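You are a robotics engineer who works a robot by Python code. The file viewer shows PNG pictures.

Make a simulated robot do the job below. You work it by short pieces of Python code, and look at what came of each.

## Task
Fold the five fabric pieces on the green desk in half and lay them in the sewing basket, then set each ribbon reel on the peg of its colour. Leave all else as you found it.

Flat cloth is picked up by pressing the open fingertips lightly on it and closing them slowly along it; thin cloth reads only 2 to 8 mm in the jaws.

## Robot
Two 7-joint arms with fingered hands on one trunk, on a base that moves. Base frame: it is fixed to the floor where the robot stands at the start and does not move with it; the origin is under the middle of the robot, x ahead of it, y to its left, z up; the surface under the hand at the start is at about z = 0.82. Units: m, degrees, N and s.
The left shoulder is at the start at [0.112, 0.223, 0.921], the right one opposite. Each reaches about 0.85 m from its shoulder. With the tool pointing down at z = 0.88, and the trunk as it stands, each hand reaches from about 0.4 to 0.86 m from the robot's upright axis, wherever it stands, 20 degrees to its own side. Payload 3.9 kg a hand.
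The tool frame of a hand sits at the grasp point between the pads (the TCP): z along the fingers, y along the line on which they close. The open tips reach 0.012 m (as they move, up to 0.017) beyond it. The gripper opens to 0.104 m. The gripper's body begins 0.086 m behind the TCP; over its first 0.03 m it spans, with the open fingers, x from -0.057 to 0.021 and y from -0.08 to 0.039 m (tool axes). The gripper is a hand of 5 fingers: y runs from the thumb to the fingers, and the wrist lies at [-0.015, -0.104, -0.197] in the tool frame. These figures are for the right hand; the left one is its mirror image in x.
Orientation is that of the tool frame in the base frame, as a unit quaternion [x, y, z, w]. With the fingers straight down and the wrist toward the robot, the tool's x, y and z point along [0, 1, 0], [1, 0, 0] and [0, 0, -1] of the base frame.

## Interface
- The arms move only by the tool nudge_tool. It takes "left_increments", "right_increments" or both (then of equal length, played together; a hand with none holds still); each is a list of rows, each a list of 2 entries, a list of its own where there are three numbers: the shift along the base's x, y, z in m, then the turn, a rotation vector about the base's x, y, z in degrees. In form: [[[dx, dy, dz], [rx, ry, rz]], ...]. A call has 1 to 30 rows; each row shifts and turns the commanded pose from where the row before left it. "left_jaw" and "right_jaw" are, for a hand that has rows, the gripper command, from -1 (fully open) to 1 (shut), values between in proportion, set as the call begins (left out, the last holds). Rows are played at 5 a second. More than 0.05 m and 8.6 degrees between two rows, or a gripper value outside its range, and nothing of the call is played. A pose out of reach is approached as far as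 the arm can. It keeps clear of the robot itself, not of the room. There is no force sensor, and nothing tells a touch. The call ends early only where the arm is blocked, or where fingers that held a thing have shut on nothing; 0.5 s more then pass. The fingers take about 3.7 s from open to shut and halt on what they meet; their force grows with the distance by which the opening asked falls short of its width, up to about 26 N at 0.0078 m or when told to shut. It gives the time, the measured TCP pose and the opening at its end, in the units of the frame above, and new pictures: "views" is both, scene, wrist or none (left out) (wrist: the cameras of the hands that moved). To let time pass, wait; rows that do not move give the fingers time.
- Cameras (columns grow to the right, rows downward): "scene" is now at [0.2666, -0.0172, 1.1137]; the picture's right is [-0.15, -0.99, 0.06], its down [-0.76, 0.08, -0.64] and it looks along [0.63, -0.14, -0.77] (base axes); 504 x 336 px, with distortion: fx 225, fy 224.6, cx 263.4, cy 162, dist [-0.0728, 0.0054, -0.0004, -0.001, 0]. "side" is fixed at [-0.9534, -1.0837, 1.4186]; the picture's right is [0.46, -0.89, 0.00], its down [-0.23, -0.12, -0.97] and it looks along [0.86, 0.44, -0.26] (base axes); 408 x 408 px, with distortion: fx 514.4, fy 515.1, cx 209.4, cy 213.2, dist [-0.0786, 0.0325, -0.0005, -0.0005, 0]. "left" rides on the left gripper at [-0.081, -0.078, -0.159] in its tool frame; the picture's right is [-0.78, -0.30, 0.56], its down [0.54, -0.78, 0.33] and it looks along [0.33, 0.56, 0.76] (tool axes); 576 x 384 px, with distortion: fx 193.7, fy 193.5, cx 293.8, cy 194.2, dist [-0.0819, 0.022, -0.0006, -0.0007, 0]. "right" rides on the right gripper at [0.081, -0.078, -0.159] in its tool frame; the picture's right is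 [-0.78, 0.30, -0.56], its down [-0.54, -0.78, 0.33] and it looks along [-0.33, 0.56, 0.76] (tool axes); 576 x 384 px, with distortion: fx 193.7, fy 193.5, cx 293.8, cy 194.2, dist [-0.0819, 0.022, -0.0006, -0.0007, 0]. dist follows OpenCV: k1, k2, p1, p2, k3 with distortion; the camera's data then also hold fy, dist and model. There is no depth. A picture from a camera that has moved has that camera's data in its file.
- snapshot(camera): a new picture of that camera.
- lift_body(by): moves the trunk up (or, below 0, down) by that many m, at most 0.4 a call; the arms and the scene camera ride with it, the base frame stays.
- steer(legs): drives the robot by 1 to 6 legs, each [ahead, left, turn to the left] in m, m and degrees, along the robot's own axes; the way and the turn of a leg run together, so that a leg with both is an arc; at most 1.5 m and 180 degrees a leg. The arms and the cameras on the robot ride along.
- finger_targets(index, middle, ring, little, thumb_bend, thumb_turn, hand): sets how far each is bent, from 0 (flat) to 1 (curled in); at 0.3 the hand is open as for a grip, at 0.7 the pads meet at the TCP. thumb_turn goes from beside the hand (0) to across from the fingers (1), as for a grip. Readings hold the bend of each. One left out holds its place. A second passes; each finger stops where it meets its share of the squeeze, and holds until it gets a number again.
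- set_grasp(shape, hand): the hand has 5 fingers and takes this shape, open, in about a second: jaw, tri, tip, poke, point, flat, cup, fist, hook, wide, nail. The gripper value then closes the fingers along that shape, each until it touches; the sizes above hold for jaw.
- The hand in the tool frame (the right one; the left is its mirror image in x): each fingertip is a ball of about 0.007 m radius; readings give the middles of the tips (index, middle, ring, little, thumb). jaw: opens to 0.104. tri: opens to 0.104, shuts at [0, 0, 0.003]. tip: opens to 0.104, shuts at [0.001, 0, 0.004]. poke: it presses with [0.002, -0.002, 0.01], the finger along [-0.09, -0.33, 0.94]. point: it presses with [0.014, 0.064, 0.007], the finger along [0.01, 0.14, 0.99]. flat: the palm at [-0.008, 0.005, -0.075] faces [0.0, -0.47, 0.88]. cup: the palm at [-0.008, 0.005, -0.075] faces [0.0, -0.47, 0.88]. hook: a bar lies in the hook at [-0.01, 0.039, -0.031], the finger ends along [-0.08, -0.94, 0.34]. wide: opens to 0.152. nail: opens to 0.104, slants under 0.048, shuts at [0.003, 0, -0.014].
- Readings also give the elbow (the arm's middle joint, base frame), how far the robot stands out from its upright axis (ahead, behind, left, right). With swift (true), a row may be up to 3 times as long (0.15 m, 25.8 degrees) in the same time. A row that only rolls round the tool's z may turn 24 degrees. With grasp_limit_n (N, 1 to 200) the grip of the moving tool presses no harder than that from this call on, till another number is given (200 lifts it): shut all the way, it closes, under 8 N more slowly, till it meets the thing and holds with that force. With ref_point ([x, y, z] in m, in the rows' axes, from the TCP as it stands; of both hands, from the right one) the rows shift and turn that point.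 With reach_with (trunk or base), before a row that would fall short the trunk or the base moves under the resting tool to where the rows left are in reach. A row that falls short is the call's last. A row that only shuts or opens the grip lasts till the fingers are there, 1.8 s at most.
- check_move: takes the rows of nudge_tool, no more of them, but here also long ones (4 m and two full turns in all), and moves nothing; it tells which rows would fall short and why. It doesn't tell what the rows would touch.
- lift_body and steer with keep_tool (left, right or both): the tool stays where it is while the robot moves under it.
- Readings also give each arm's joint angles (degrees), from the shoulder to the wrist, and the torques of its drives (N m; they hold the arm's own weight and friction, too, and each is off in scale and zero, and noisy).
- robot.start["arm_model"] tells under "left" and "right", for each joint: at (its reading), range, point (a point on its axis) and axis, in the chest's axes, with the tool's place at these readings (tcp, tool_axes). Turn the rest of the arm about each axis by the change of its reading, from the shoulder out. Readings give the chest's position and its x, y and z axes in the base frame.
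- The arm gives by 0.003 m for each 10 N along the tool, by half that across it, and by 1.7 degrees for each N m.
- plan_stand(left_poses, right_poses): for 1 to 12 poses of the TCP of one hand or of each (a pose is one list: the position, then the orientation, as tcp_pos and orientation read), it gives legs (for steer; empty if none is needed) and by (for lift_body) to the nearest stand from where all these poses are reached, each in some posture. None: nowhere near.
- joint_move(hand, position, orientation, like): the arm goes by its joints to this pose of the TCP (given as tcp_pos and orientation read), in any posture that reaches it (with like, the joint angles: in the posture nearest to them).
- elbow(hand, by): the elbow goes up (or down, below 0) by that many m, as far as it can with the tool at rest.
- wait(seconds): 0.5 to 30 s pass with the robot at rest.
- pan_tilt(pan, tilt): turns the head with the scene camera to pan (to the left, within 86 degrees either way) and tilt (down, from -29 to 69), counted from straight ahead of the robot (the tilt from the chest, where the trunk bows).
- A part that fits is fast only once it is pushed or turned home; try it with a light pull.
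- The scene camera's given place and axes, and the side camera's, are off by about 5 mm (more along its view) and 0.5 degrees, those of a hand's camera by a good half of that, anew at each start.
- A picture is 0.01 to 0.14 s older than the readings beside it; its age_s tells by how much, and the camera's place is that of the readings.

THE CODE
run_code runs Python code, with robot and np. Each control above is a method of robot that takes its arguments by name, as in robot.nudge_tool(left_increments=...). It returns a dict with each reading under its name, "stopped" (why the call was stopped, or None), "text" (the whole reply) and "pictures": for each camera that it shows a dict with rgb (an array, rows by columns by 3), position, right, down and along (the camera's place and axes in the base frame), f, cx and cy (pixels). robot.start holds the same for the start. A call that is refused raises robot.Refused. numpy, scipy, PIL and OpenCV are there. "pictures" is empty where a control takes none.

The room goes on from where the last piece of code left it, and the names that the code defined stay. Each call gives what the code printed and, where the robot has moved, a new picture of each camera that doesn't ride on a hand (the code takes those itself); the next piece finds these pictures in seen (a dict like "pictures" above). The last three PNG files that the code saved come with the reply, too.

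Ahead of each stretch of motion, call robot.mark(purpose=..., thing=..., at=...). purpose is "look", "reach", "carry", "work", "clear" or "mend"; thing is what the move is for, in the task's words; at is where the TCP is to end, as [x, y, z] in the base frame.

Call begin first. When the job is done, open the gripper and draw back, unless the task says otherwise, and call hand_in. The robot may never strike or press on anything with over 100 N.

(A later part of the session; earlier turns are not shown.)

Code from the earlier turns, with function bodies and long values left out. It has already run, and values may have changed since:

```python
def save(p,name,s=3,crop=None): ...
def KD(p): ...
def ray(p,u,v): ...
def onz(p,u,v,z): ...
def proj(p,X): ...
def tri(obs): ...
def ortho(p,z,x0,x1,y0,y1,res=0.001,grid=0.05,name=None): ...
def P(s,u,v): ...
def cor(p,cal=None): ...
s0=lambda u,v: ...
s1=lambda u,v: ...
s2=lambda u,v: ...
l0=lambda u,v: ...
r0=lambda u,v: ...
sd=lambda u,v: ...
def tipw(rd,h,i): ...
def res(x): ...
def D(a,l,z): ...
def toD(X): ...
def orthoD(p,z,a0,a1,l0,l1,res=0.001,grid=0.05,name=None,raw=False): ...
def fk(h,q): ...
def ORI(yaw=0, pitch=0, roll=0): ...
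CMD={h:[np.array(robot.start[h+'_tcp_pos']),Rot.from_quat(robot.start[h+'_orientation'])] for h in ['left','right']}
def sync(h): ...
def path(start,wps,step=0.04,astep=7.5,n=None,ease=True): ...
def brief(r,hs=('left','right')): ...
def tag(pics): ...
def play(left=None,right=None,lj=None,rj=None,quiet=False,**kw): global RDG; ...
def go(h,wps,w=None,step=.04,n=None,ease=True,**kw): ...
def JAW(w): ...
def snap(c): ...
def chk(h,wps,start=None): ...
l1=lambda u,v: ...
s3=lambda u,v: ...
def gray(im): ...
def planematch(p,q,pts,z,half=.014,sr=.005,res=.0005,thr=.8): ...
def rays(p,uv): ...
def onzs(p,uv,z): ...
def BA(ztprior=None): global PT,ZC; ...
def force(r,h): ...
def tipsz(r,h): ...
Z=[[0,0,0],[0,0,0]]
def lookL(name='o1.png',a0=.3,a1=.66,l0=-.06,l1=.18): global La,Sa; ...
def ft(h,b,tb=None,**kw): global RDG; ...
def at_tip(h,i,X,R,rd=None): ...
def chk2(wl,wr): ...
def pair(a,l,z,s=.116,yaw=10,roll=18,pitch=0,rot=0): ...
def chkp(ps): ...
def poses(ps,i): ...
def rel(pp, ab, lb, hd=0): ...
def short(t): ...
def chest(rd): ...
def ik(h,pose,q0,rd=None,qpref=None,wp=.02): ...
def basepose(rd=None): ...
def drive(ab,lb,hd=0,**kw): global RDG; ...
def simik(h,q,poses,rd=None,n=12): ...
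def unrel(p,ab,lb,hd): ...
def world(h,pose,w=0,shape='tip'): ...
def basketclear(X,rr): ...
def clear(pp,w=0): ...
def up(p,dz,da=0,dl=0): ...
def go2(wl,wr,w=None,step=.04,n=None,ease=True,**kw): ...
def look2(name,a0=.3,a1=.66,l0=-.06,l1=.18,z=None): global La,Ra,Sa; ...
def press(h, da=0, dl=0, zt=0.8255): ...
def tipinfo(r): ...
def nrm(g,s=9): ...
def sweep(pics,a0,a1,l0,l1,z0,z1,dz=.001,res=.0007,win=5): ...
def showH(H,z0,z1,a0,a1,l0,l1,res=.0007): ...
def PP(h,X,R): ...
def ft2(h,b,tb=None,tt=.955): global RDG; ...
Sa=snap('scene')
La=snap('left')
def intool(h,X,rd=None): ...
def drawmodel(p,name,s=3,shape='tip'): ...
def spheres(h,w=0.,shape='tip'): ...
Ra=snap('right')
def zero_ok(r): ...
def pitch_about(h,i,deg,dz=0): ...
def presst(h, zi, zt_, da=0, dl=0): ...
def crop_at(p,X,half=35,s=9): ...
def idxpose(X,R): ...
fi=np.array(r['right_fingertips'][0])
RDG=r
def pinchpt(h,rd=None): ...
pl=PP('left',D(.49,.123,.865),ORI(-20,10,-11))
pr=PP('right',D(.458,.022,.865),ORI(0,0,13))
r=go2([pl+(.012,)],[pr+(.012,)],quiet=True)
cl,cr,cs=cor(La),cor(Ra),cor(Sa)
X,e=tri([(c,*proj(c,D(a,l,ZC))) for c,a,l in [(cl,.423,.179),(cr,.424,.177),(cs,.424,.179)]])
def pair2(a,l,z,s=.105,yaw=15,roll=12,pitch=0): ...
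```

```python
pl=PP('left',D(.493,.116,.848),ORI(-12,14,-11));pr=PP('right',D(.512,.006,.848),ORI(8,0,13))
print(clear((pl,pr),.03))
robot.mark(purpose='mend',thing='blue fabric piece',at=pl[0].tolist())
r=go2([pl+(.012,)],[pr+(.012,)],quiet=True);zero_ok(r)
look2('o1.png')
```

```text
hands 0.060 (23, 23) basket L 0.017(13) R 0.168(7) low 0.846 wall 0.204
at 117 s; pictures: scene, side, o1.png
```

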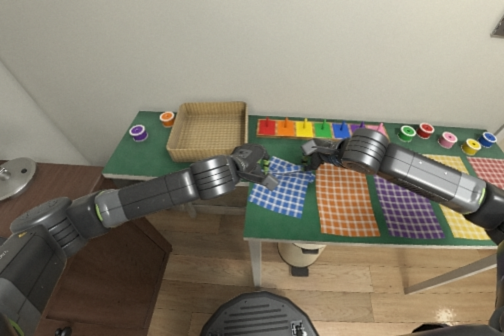

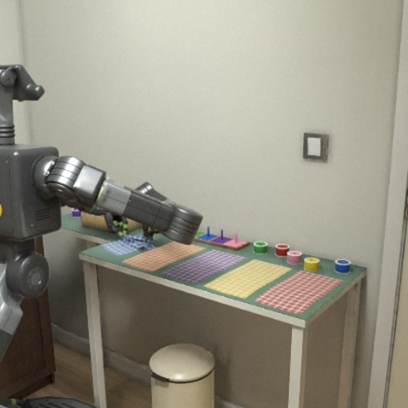

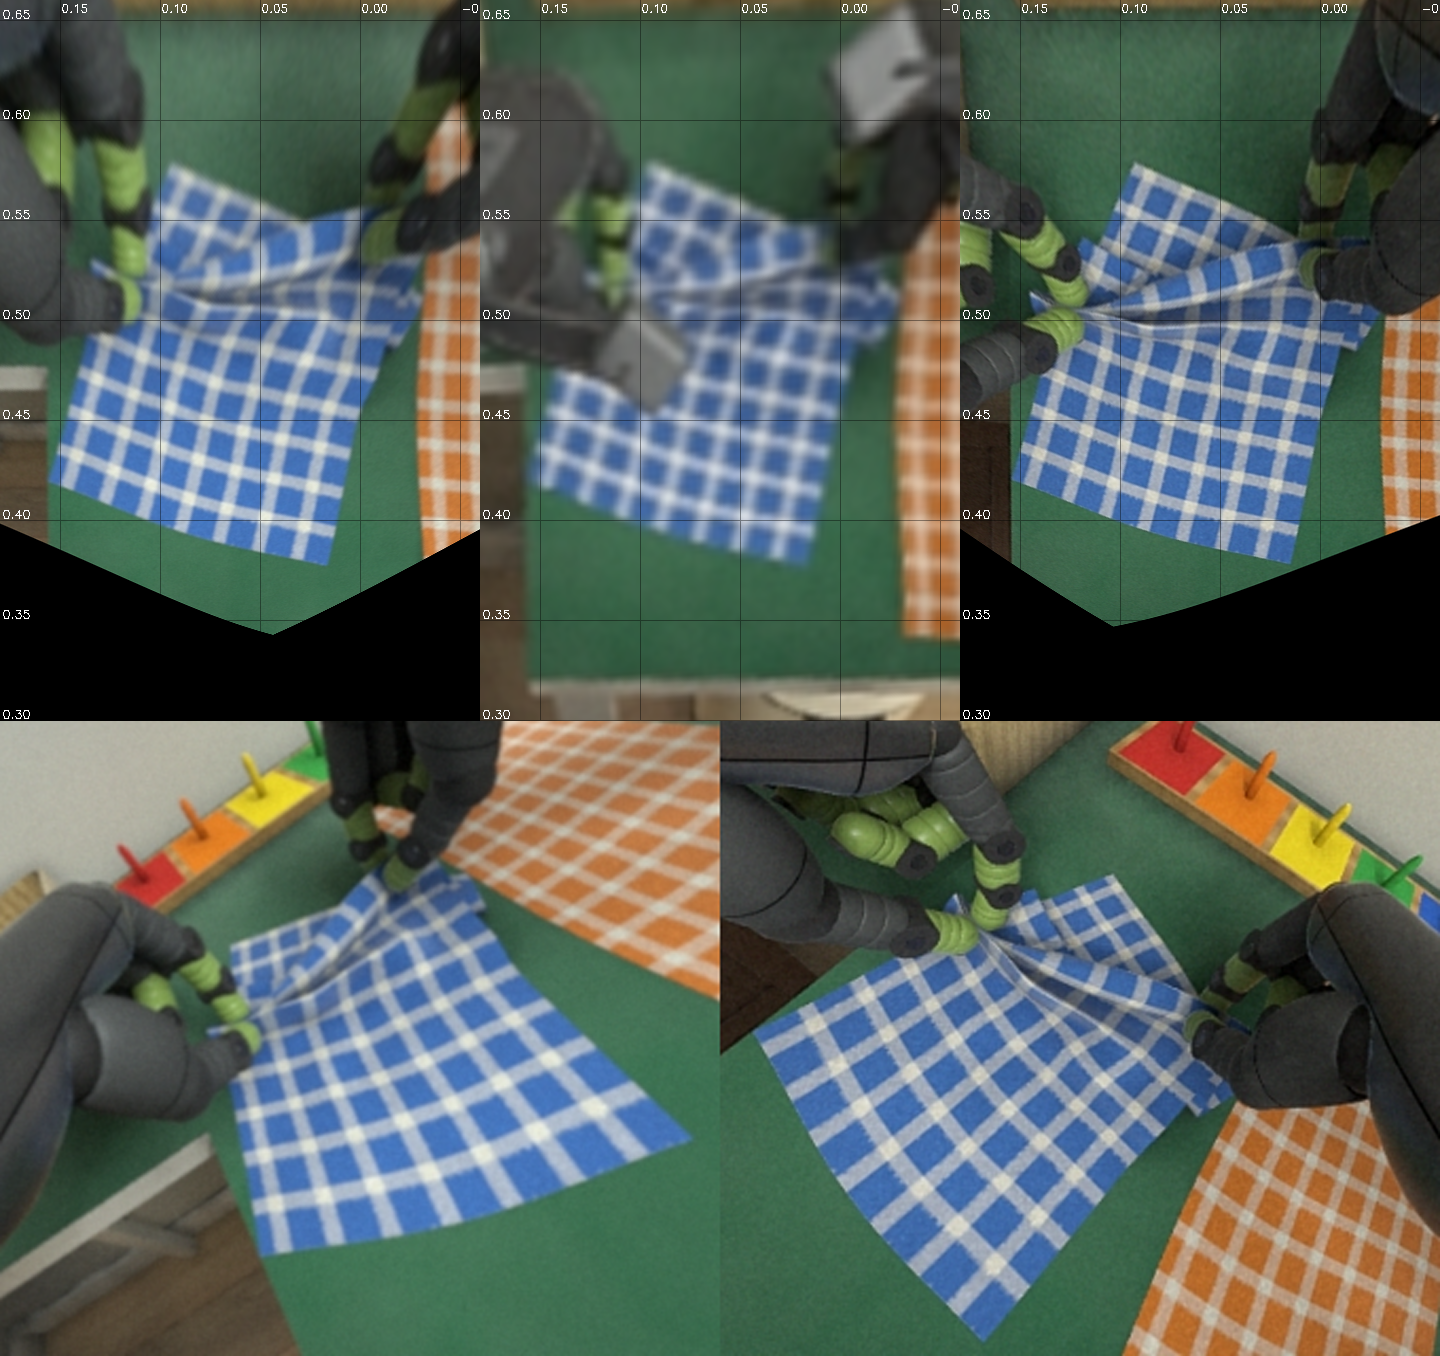

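```python
robot.mark(purpose='clear',thing='blue fabric piece',at=D(.47,.13,.90).tolist())
r=play(left=[Z]*4,right=[Z]*4,lj=JAW(.03),rj=JAW(.03),quiet=True);tipinfo(r)
pl=PP('left',D(.475,.135,.905),ORI(-10,0,-11));pr=PP('right',D(.48,.0,.905),ORI(14,0,12))
print(clear((pl,pr),.03))
r=go2([up(CMD['left'],.025,-.004)+(.02,),pl],[up(CMD['right'],.025)+(.02,),pr],quiet=True);zero_ok(r)
print(r['left_shape'],r['right_shape'])
Sa=snap('scene');La=snap('left')
# torso front, seen by the side camera
Sd=snap('side');save(Sd,'sd.png',4,(0,40,220,408));look2('o1.png')
lay2=[pair2(.50,.298,1.17,yaw=20,roll=8,pitch=35),pair2(.59,.298,1.09,yaw=20,roll=8,pitch=35),pair2(.73,.298,.95,yaw=20,roll=8,pitch=30),pair2(.61,.298,.84,yaw=30,roll=4,pitch=0),pair2(.59,.298,.93,yaw=30,roll=4,pitch=0)]
for ab,lb,hd in [(-.06,.2,0),(-.06,.25,0),(-.04,.15,0),(-.04,.12,8),(-.04,.07,10)]:
    ps=[pair2(.36,.07,.83,pitch=25),pair2(.312,.07,.822,pitch=45),pair2(.42,.07,1.0,pitch=40),pair2(.46,.07,1.15,pitch=35)]
    ps=[rel(p,-.06,.07,0) for p in ps]+[rel(p,ab,lb,hd) for p in lay2]
    print(ab,lb,hd,short(chkp(ps)))
    for h,i in [('left',0),('right',1)]:
        o=simik(h,RDG[h+'_joint angles'],[p[i] for p in ps])
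        for q,e,el in o[4:8]: print('   ',h,q.round(),round(e,4),unrel(el,ab,lb,hd).round(2))
```

```text
left w 0.0299 [0.57, 0.93, 0.95, 0.96, 0.59, 1.0] idx [0.5163 0.1177 0.8512] th [0.472  0.1275 0.8418] dz 0.0001
right w 0.0299 [0.58, 0.93, 0.95, 0.96, 0.59, 1.0] idx [0.5355 0.003  0.8449] th [ 0.4906 -0.0039  0.8457] dz -0.001
hands 0.051 (23, 23) basket L 0.050(13) R 0.179(6) low 0.910 wall 0.233
tip tip
-0.06 0.2 0 every row is in reach
    left [ 84.  54. -55. 112.  58. -54.  41.] 0.0 [0.17 0.68 1.13]
    left [ 77.  46. -60.  94.  54. -40.  32.] 0.0 [0.2  0.65 1.09]
    left [ 77.  19. -61.  37.  90. -27. -23.] 0.0 [0.27 0.51 1.07]
    left [ 76.  25. -76.  53.  81. -49.  -5.] 0.0 [0.26 0.55 1.07]
    right [ 85.  21. -57. 106.  34. -72.  55.] 0.0 [ 0.28 -0.12  1.12]
    right [ 78.  19. -61.  88.  30. -53.  49.] 0.0 [ 0.27 -0.11  1.08]
    right [ 82.  -8. -64.  16.  75. -20.  -8.] 0.0 [0.28 0.04 1.1 ]
    right [ 77.  -0. -76.  37.  69. -49.   8.] 0.0 [0.28 0.   1.07]
-0.06 0.25 0 every row is in reach
    left [ 85.  46. -57. 113.  51. -59.  48.] 0.0 [0.2  0.7  1.13]
    left [ 78.  40. -61.  95.  46. -44.  40.] 0.0 [0.22 0.67 1.09]
    left [ 78.  15. -67.  37.  84. -24. -12.] 0.0 [0.28 0.54 1.08]
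    left [ 77.  20. -79.  52.  78. -48.   1.] 0.0 [0.27 0.57 1.07]
    right [ 83.  29. -55. 109.  39. -69.  52.] 0.0 [ 0.26 -0.12  1.11]
    right [ 76.  26. -59.  92.  34. -52.  45.] 0.0 [ 0.26 -0.1   1.07]
    right [ 79.   3. -65.  30.  70. -22.  -1.] 0.0 [0.29 0.03 1.08]
    right [ 76.   8. -74.  45.  69. -50.   7.] 0.0 [0.28 0.   1.06]
-0.04 0.15 0 every row is in reach
    left [ 82.  63. -52. 115.  66. -51.  36.] 0.0 [0.15 0.66 1.13]
    left [ 75.  54. -58.  98.  62. -38.  26.] 0.0 [0.19 0.63 1.1 ]
    left [ 74.  28. -59.  46.  90. -29. -22.] 0.0 [0.27 0.51 1.06]
    left [ 74.  34. -74.  60.  82. -50.  -7.] 0.0 [0.26 0.54 1.06]
    right [ 86.  14. -60. 105.  30. -76.  60.] 0.0 [ 0.31 -0.13  1.12]
    right [ 79.  13. -64.  88.  25. -57.  55.] 0.0 [ 0.3  -0.13  1.08]
    right [ 81.  -9. -70.  24.  56. -20.  18.] 0.0 [ 0.3  -0.    1.09]
    right [ 76.  -5. -75.  38.  62. -50.  14.] 0.0 [ 0.3  -0.02  1.06]
-0.04 0.12 8 every row is in reach
    left [ 84.  54. -55. 106.  72. -48.  26.] 0.0 [0.12 0.63 1.13]
    left [ 78.  44. -60.  88.  71. -37.  13.] 0.0 [0.16 0.59 1.1 ]
    left [ 83.   5. -46.   7. 105. -38. -60.] 0.0002 [0.27 0.41 1.11]
    left [ 75.  20. -70.  44.  85. -53. -21.] 0.0 [0.24 0.48 1.06]
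    right [ 86.  18. -60. 107.  27. -82.  63.] 0.0 [ 0.34 -0.13  1.12]
    right [ 79.  18. -63.  92.  22. -62.  59.] 0.0 [ 0.33 -0.14  1.08]
    right [ 78.   4. -69.  40.  34. -27.  41.] 0.0 [ 0.33 -0.05  1.07]
    right [ 75.   4. -74.  48.  56. -53.  25.] 0.0 [ 0.33 -0.06  1.05]
-0.04 0.07 10 left hand would fall short: row 7, 8 (row 7: the arm is stretched; short by 0.022 m and 1.0 degrees)
    left [ 83.  56. -54. 100.  82. -46.  14.] 0.0 [0.09 0.59 1.13]
    left [ 78.  44. -58.  81.  83. -37.  -1.] 0.0 [0.15 0.55 1.1 ]
    left [ 86.   4. -50.  -1. 116. -43. -69.] 0.0203 [0.27 0.36 1.12]
    left [ 86.  -4. -62. -18. 101. -58. -65.] 0.0 [0.27 0.31 1.12]
    right [ 87.  12. -62. 102.  24. -83.  65.] 0.0 [ 0.35 -0.14  1.13]
    right [ 80.  13. -65.  87.  19. -64.  62.] 0.0 [ 0.35 -0.14  1.09]
    right [ 80.  -3. -70.  30.  33. -25.  43.] 0.0 [ 0.33 -0.05  1.08]
    right [ 76.  -3. -72.  38.  54. -52.  24.] 0.0 [ 0.33 -0.05  1.06]
at 120 s; pictures: scene, side, sd.png, o1.png
```

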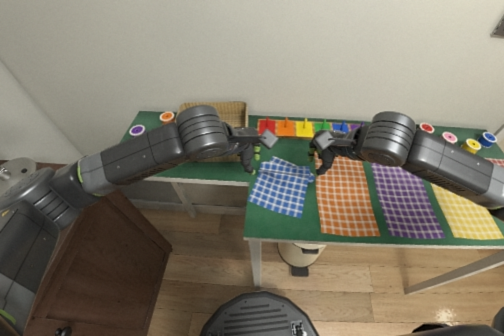

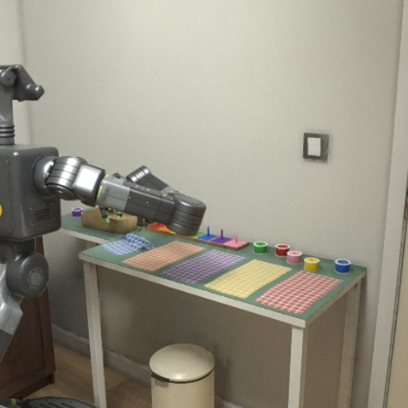

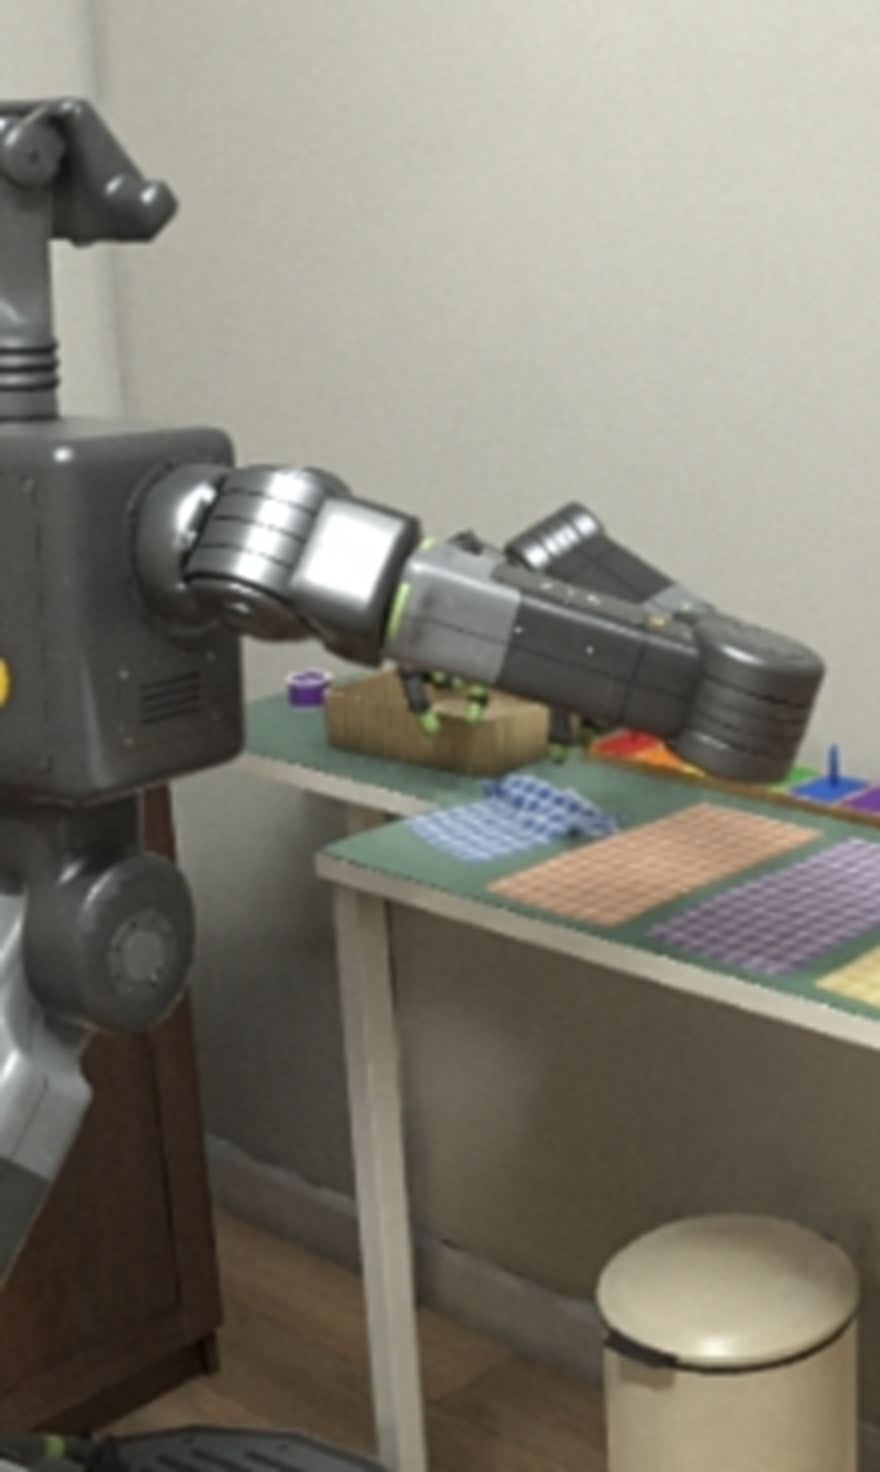

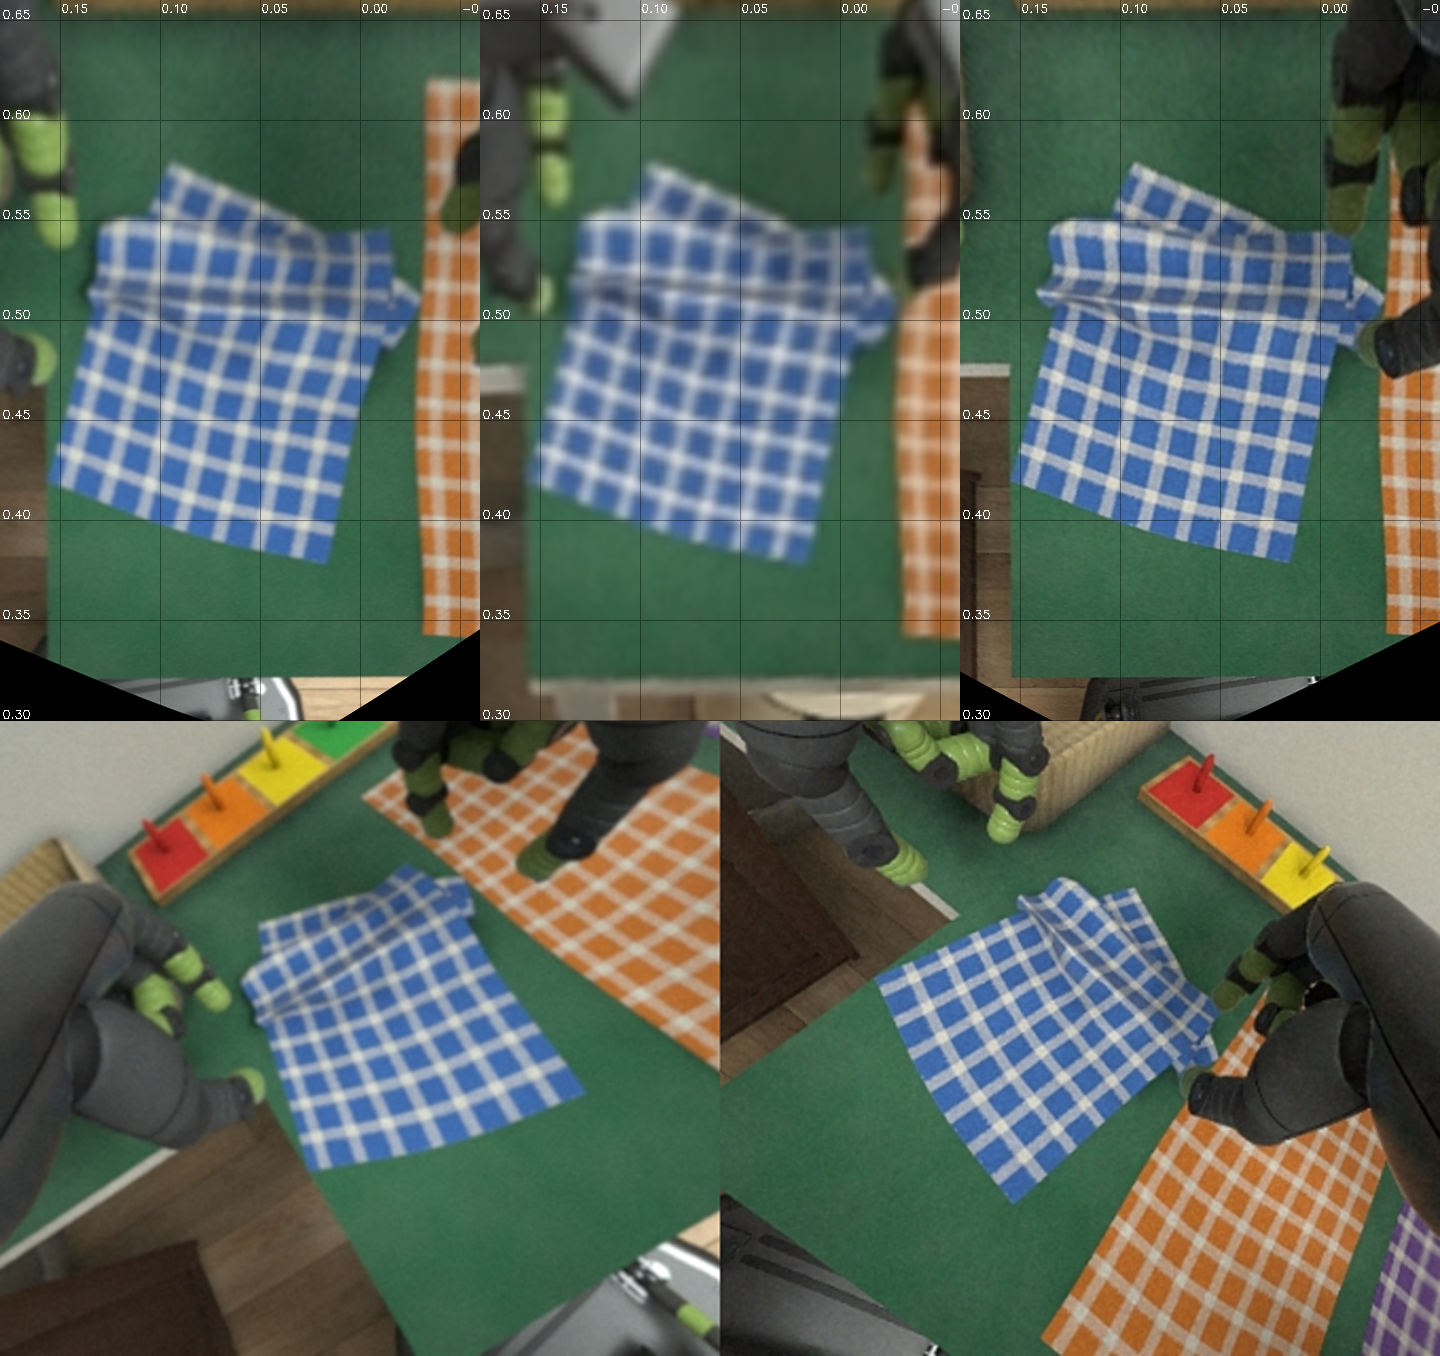

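```python
robot.mark(purpose='reach',thing='blue fabric piece',at=D(.43,.13,.84).tolist())
r=drive(-.04,.08,0)
for h in ['left','right']:
    r=robot.finger_targets(index=.68,thumb_bend=.3,thumb_turn=.955,hand=h);RDG=r
print(r['left_fingertips'],r['right_fingertips'],r['left_bend'],r['right_bend'])
FI={'left':np.array([-.006,.009,.0038]),'right':np.array([.006,.009,.0038])}
def IP(h,a,l,z,yaw,pitch,roll):
    s=-1 if h=='left' else 1;R=ORI(s*yaw,pitch,s*roll);return (D(a,l,z)-R.apply(FI[h]),R)
cL=np.array([.419,.154]);cR=np.array([.378,.016]);e1=(cR-cL)/np.linalg.norm(cR-cL);e2=np.array([-e1[1],e1[0]]);print(e2)
tL=cL+.02*e1+.021*e2;tR=cR-.02*e1+.020*e2;print(tL,tR)
pl=IP('left',*tL,.84,18,-4,12);pr=IP('right',*tR,.84,14,-4,12);print(clear((pl,pr),.05))
r=go2([up(pl,.03),pl+(.02,)],[up(pr,.03),pr+(.02,)]);tipinfo(r);zero_ok(r)
look2('o1.png',.27,.6)
```

```text
base [-0.0401  0.0837  0.1   ] None t 121.7
[[-0.0062, 0.0099, 0.0041], [0.0084, -0.0039, -0.0466], [0.0247, -0.0075, -0.0561], [0.036, -0.0078, -0.0617], [-0.0063, -0.0602, 0.0016]] [[0.0062, 0.0096, 0.0041], [-0.0093, -0.0038, -0.0466], [-0.0249, -0.0072, -0.0552], [-0.0361, -0.0076, -0.0617], [0.0074, -0.06, 0.0022]] [0.68, 0.93, 0.95, 0.96, 0.33, 0.93] [0.68, 0.93, 0.95, 0.96, 0.33, 0.93]
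[ 0.9586 -0.2848]
[0.4334 0.1288] [0.4029 0.0295]
hands 0.035 (23, 23) basket L 0.051(15) R 0.174(7) low 0.849 wall 0.280
left t 125.8 desk [0.4267 0.138  0.844 ] err [-0.0004  0.0002  0.0009] rot [ 0.  -0.1 -0.1] w 0.0547 q [59.6, 36.5, -68.8, 109.6, 46.2, -68.6, 54.5] elb [0.22 0.49 1.01]
right t 125.8 desk [0.3954 0.0215 0.8432] err [-0.0005  0.0007  0.0001] rot [ 0.2 -0.1 -0.2] w 0.0554 q [54.5, 38.6, -66.1, 117.6, 40.5, -73.8, 61.7] elb [ 0.2  -0.33  0.99]
left w 0.0547 [0.68, 0.93, 0.95, 0.96, 0.33, 0.93] idx [0.4333 0.1284 0.8407] th [0.3668 0.1495 0.8484] dz 0.0009
right w 0.0554 [0.68, 0.93, 0.95, 0.96, 0.33, 0.93] idx [0.4028 0.0305 0.8399] th [0.335  0.0143 0.8476] dz 0.0001
at 126 s; pictures: scene, side, o1.png
```

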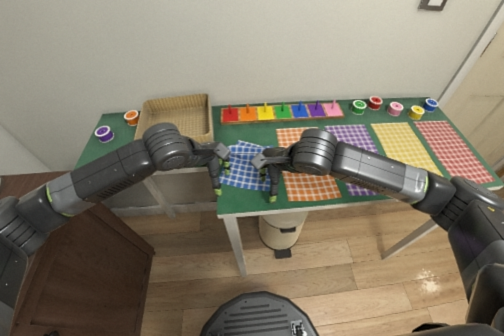

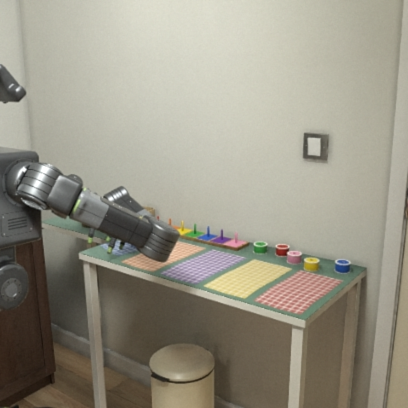

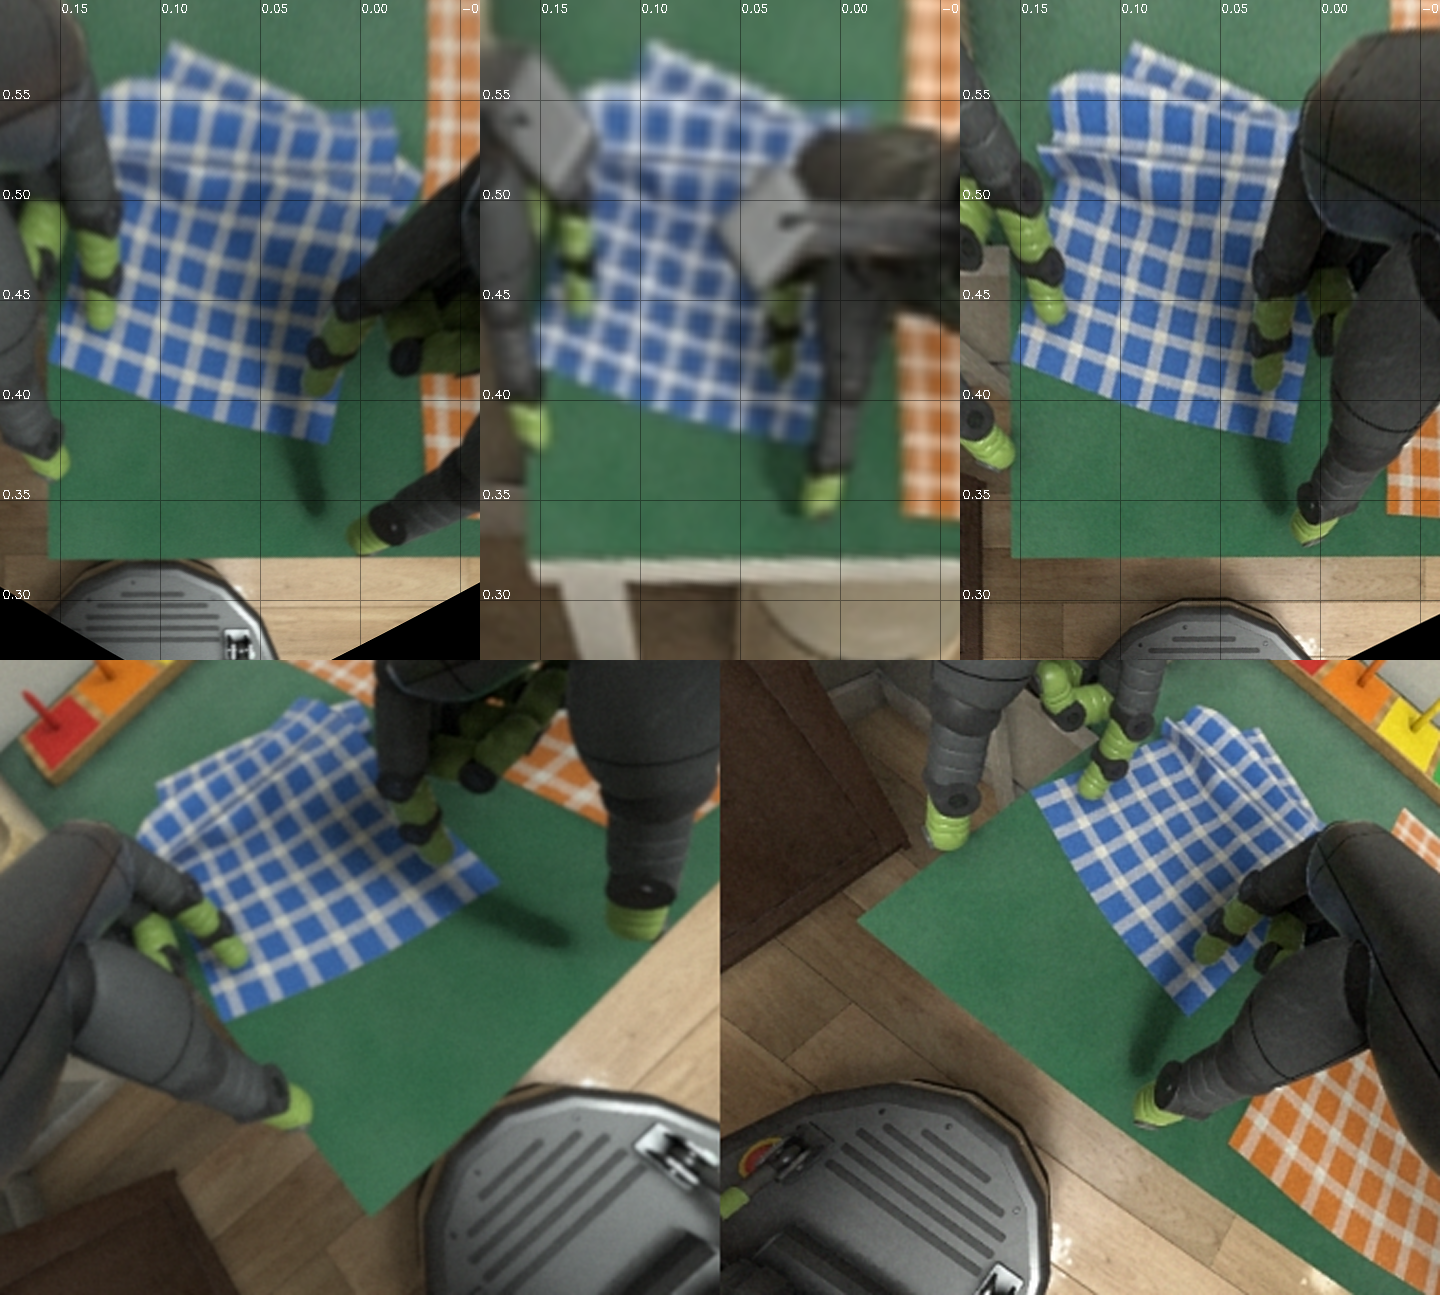

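```python
ZP=.8265
robot.mark(purpose='work',thing='blue fabric piece',at=D(.36,.125,.83).tolist())
wl=[IP('left',*tL,ZP,18,-4,12)+(.008,),IP('left',.39,.127,ZP,16,-3,12)+(.014,),IP('left',.357,.125,ZP,14,10,12)+(.014,)]
wr=[IP('right',*tR,ZP,14,-4,12)+(.008,),IP('right',.378,.024,ZP,14,-1,12)+(.008,),IP('right',.357,.021,ZP,14,10,12)+(.009,)]
r=go2(wl,wr,quiet=True);tipinfo(r);zero_ok(r)
look2('o1.png',.27,.6)
```

```text
left w 0.0551 [0.67, 0.93, 0.95, 0.96, 0.33, 0.93] idx [0.3569 0.1244 0.8279] th [0.2889 0.14   0.8187] dz 0.0017
right w 0.0551 [0.68, 0.93, 0.95, 0.96, 0.33, 0.93] idx [0.3559 0.0224 0.8281] th [0.2894 0.0063 0.8184] dz 0.0017
at 128 s; pictures: scene, side, o1.png
```

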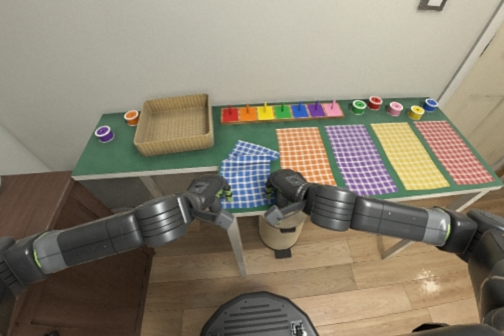

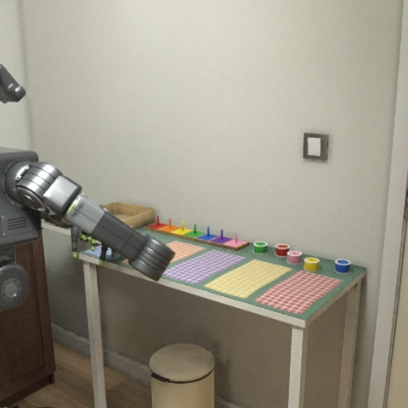

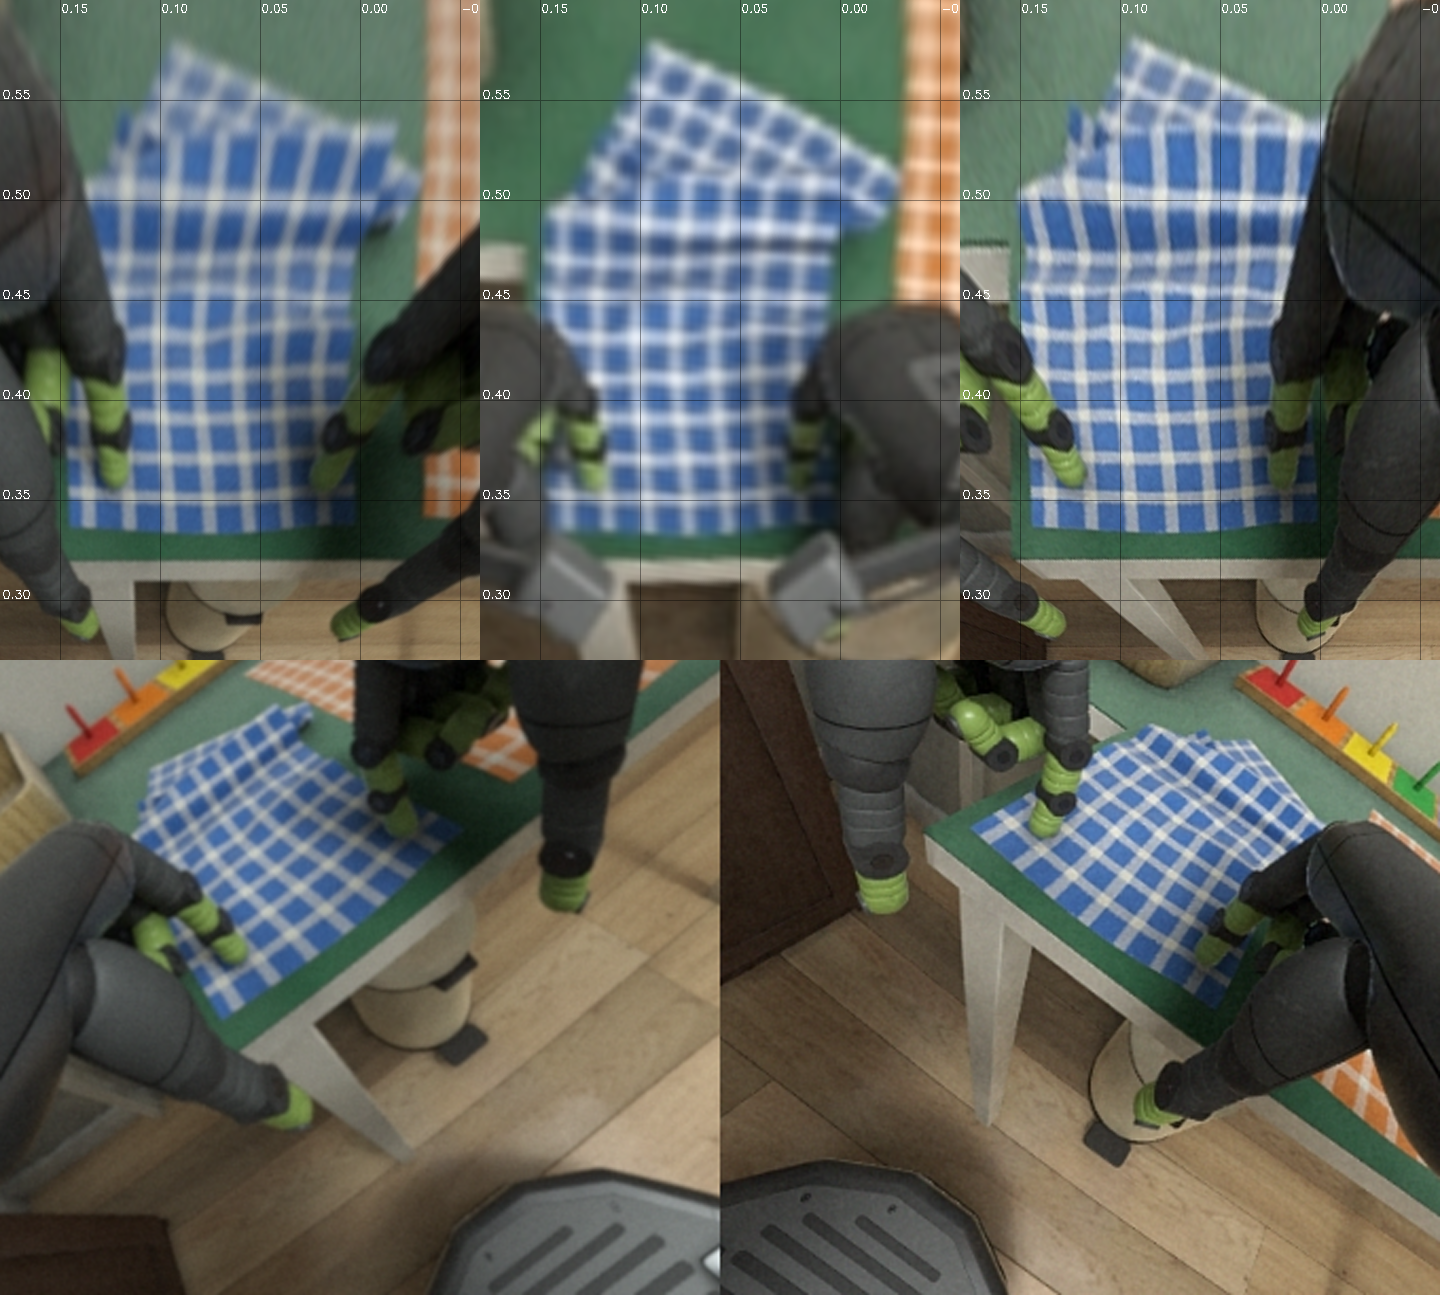

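```python
robot.mark(purpose='work',thing='blue fabric piece',at=D(.315,.125,.823).tolist())
wl=[IP('left',.320,.125,ZP,12,43,12)+(.008,)];wr=[IP('right',.320,.021,ZP,12,43,12)+(.008,)]
r=go2(wl,wr);tipinfo(r);zero_ok(r)
La=snap('left');Ra=snap('right')
save(np.hstack([La['rgb'][100:330,230:520],Ra['rgb'][100:330,68:358]]),'o1.png',2.6)
save(snap('side'),'sd.png',6,(0,170,200,320))
```

```text
left t 130.9 desk [0.3127 0.1326 0.8233] err [-0.0007 -0.0005  0.0011] rot [-0.2 -0.2 -0.1] w 0.0547 q [20.5, 45.4, -78.3, 129.6, -55.2, -57.9, 95.9] elb [0.06 0.53 0.92]
right t 130.9 desk [0.3126 0.0129 0.823 ] err [-0.0007  0.0003  0.0008] rot [ 0.1 -0.1 -0.1] w 0.0551 q [13.7, 48.3, -70.7, 130.6, -56.4, -53.1, 96.0] elb [ 0.04 -0.37  0.92]
left w 0.0547 [0.68, 0.93, 0.95, 0.96, 0.33, 0.93] idx [0.3202 0.1244 0.8278] th [0.2689 0.1349 0.7821] dz 0.0011
right w 0.0551 [0.68, 0.93, 0.95, 0.96, 0.33, 0.94] idx [0.3189 0.0217 0.827 ] th [0.2676 0.0112 0.7819] dz 0.0008
at 131 s; pictures: scene, side, o1.png, sd.png
```

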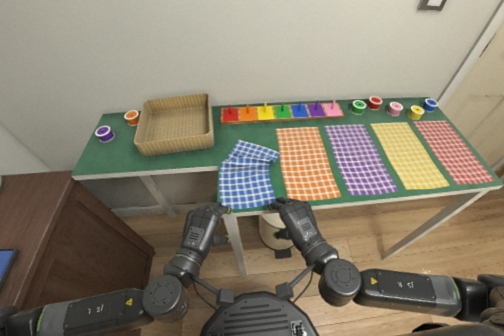

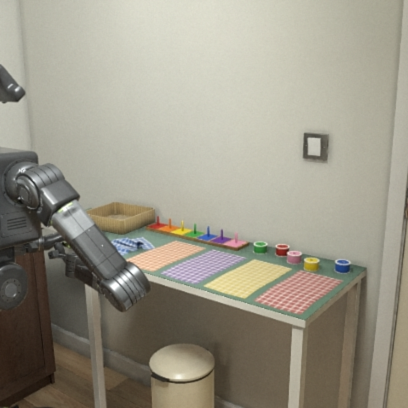

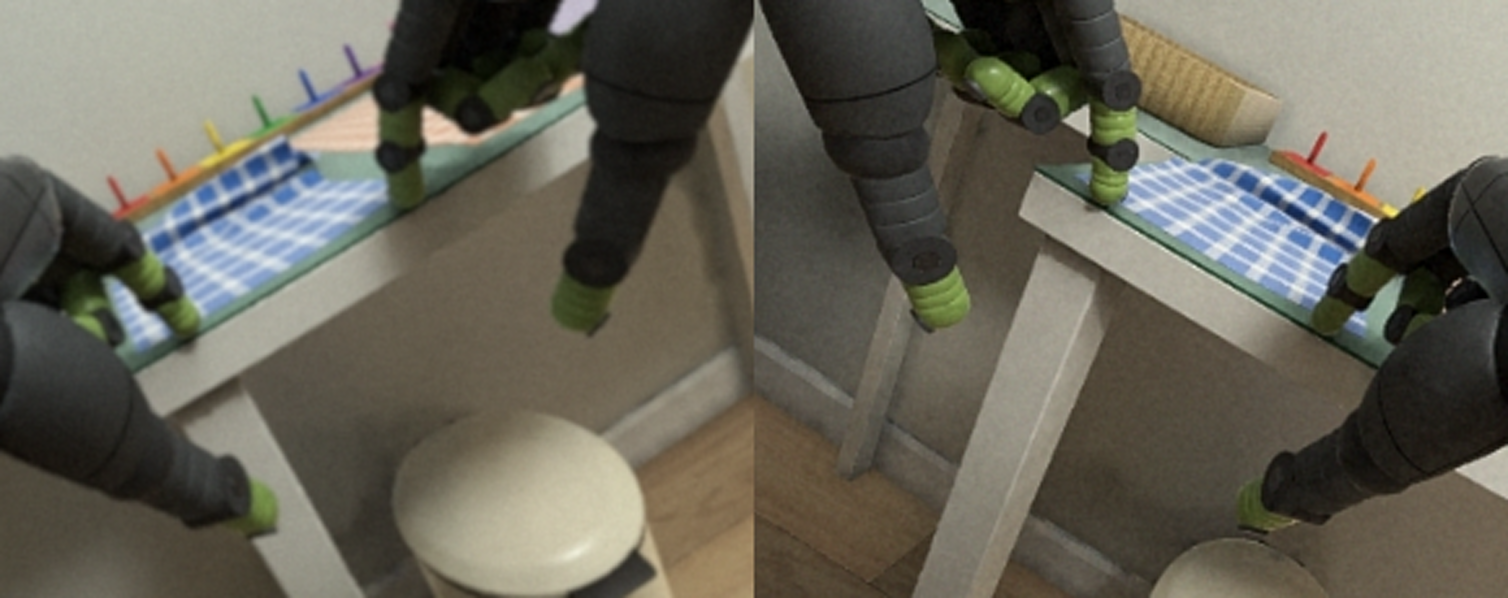

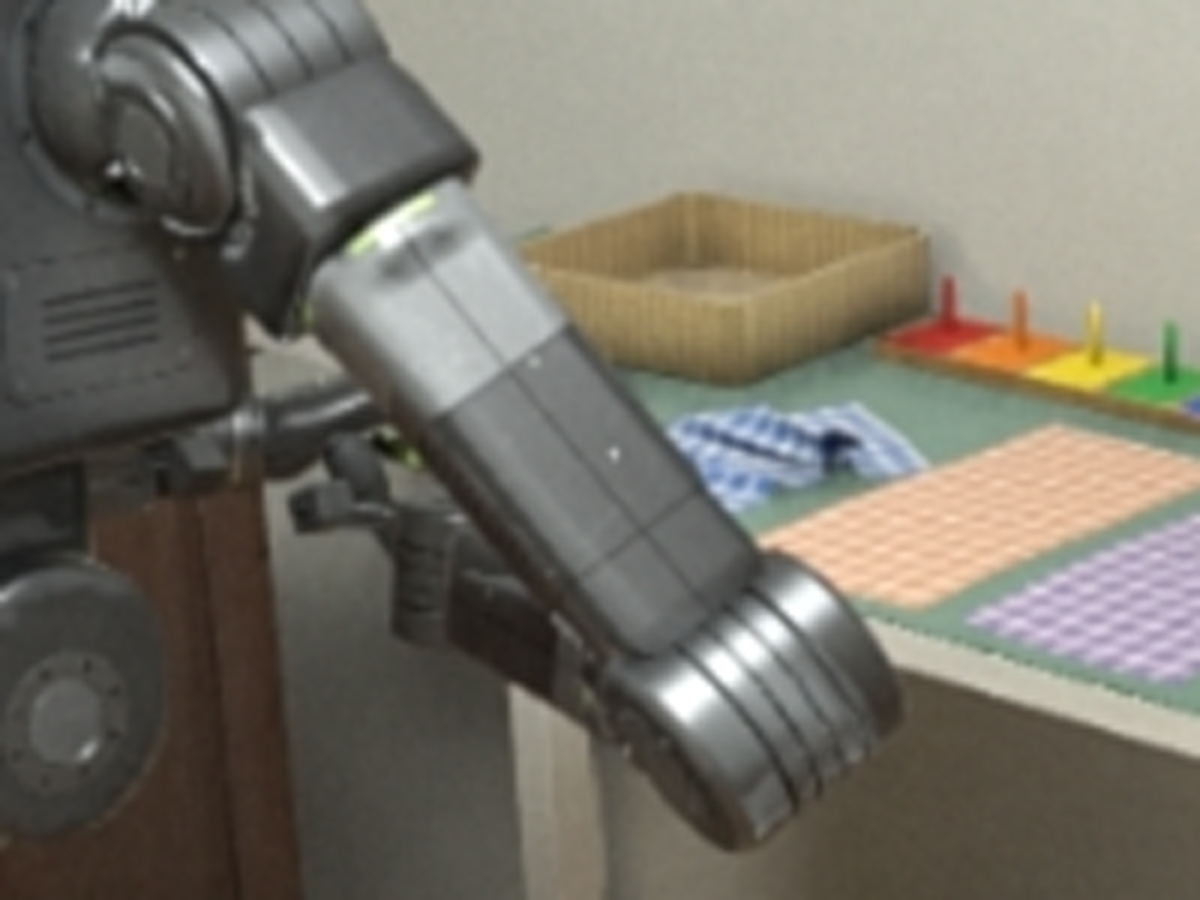

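```python
Sa=snap('scene');o=orthoD(Sa,ZC,.27,.6,-.06,.18,res=.0005,name='o2.png')
robot.mark(purpose='mend',thing='blue fabric piece',at=D(.35,.125,.823).tolist())
def both(a,lc,z,s=.104,yaw=12,pitch=43,roll=12,step=None):
    t=() if step is None else (step,)
    return IP('left',a,lc+s/2,z,yaw,pitch,roll)+t,IP('right',a,lc-s/2,z,yaw,pitch,roll)+t
def goP(ps,**kw): return go2([p[0] for p in ps],[p[1] for p in ps],**kw)
ZP=.8252
r=goP([both(.326,.073,.836,step=.012),both(.357,.073,.836,pitch=41,step=.015),both(.358,.073,ZP,pitch=41,step=.007)],quiet=True);tipinfo(r);zero_ok(r)
robot.mark(purpose='work',thing='blue fabric piece',at=D(.315,.125,.823).tolist())
r=goP([both(.321,.073,ZP,pitch=41,step=.009)],quiet=True);tipinfo(r);zero_ok(r)
def lookE(name='o1.png'):
    global La,Ra
    La=snap('left');Ra=snap('right')
    save(np.hstack([La['rgb'][110:300,240:470],Ra['rgb'][110:300,118:348]]),name,3.3)
lookE()
```

```text
left w 0.0551 [0.67, 0.93, 0.95, 0.96, 0.33, 0.93] idx [0.3582 0.1245 0.8267] th [0.3056 0.1357 0.7828] dz 0.0014
right w 0.0558 [0.68, 0.93, 0.95, 0.96, 0.33, 0.94] idx [0.3582 0.021  0.8276] th [0.3046 0.0105 0.7829] dz 0.0015
left w 0.0564 [0.66, 0.93, 0.95, 0.96, 0.33, 0.93] idx [0.3227 0.1239 0.8262] th [0.2685 0.1361 0.7822] dz 0.0007
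right w 0.0564 [0.67, 0.93, 0.95, 0.96, 0.33, 0.94] idx [0.3218 0.0219 0.8276] th [0.2674 0.0108 0.7824] dz 0.0009
at 134 s; pictures: scene, side, o2.png, o1.png
```

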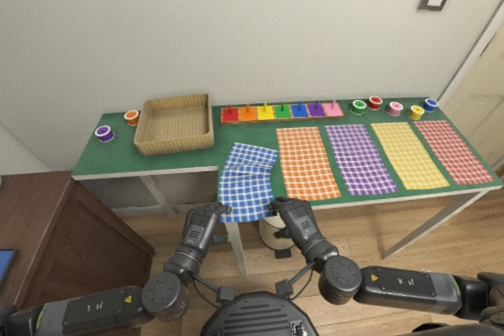

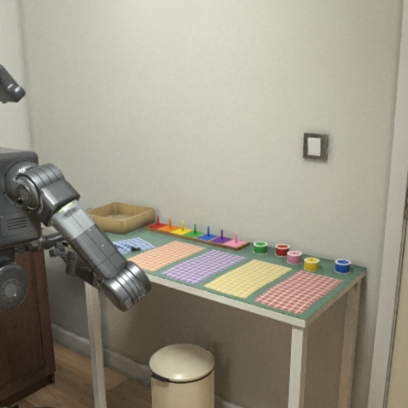

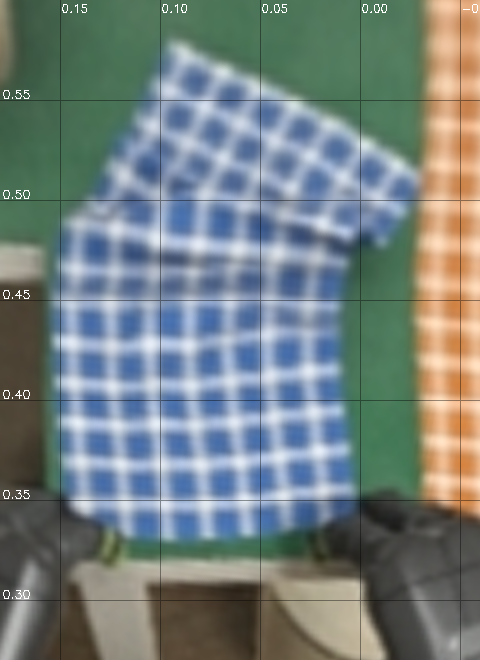

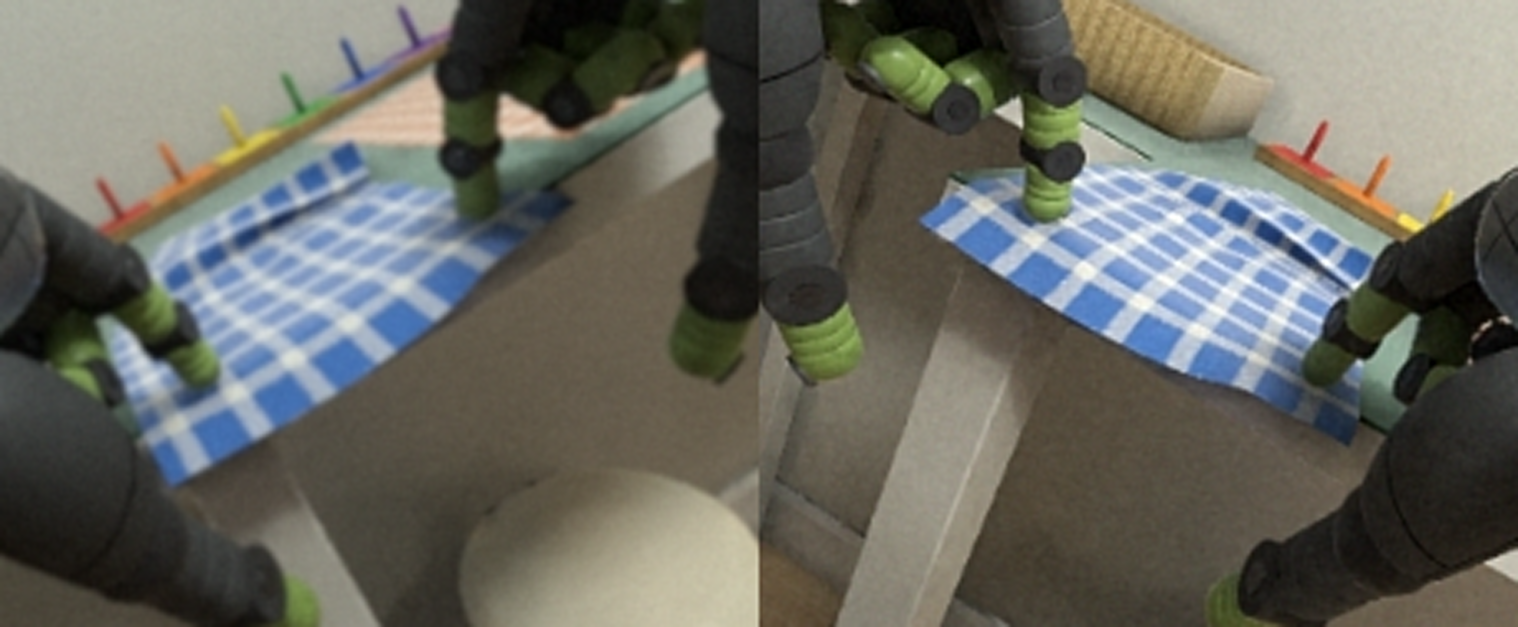

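```python
def Ept(l,r_):
    a=((l[0]+.5)/3.3-.5+240,(l[1]+.5)/3.3-.5+110);b=((r_[0]+.5)/3.3-.5-230+118,(r_[1]+.5)/3.3-.5+110)
    X,e=tri([(cor(La),*a),(cor(Ra),*b)]);return toD(X),e
print(Ept((174,486),(920,220)),Ept((576,203),(1352,445)))
for h in ['left','right']:
    r=robot.finger_targets(thumb_bend=.62,thumb_turn=.955,hand=h);RDG=r
tipinfo(r);lookE('o1.png')
```

```text
(array([0.3035, 0.1461, 0.8084]), [0.0009, 0.0009]) (array([0.3068, 0.0005, 0.8163]), [0.0009, 0.0009])
left w 0.016 [0.66, 0.93, 0.95, 0.96, 0.62, 0.98] idx [0.3226 0.1236 0.8263] th [0.299  0.1294 0.8071] dz 0.0008
right w 0.0153 [0.67, 0.93, 0.95, 0.96, 0.61, 0.98] idx [0.3218 0.0219 0.8276] th [0.2995 0.0163 0.8081] dz 0.0009
at 136 s; pictures: scene, side, o1.png
```

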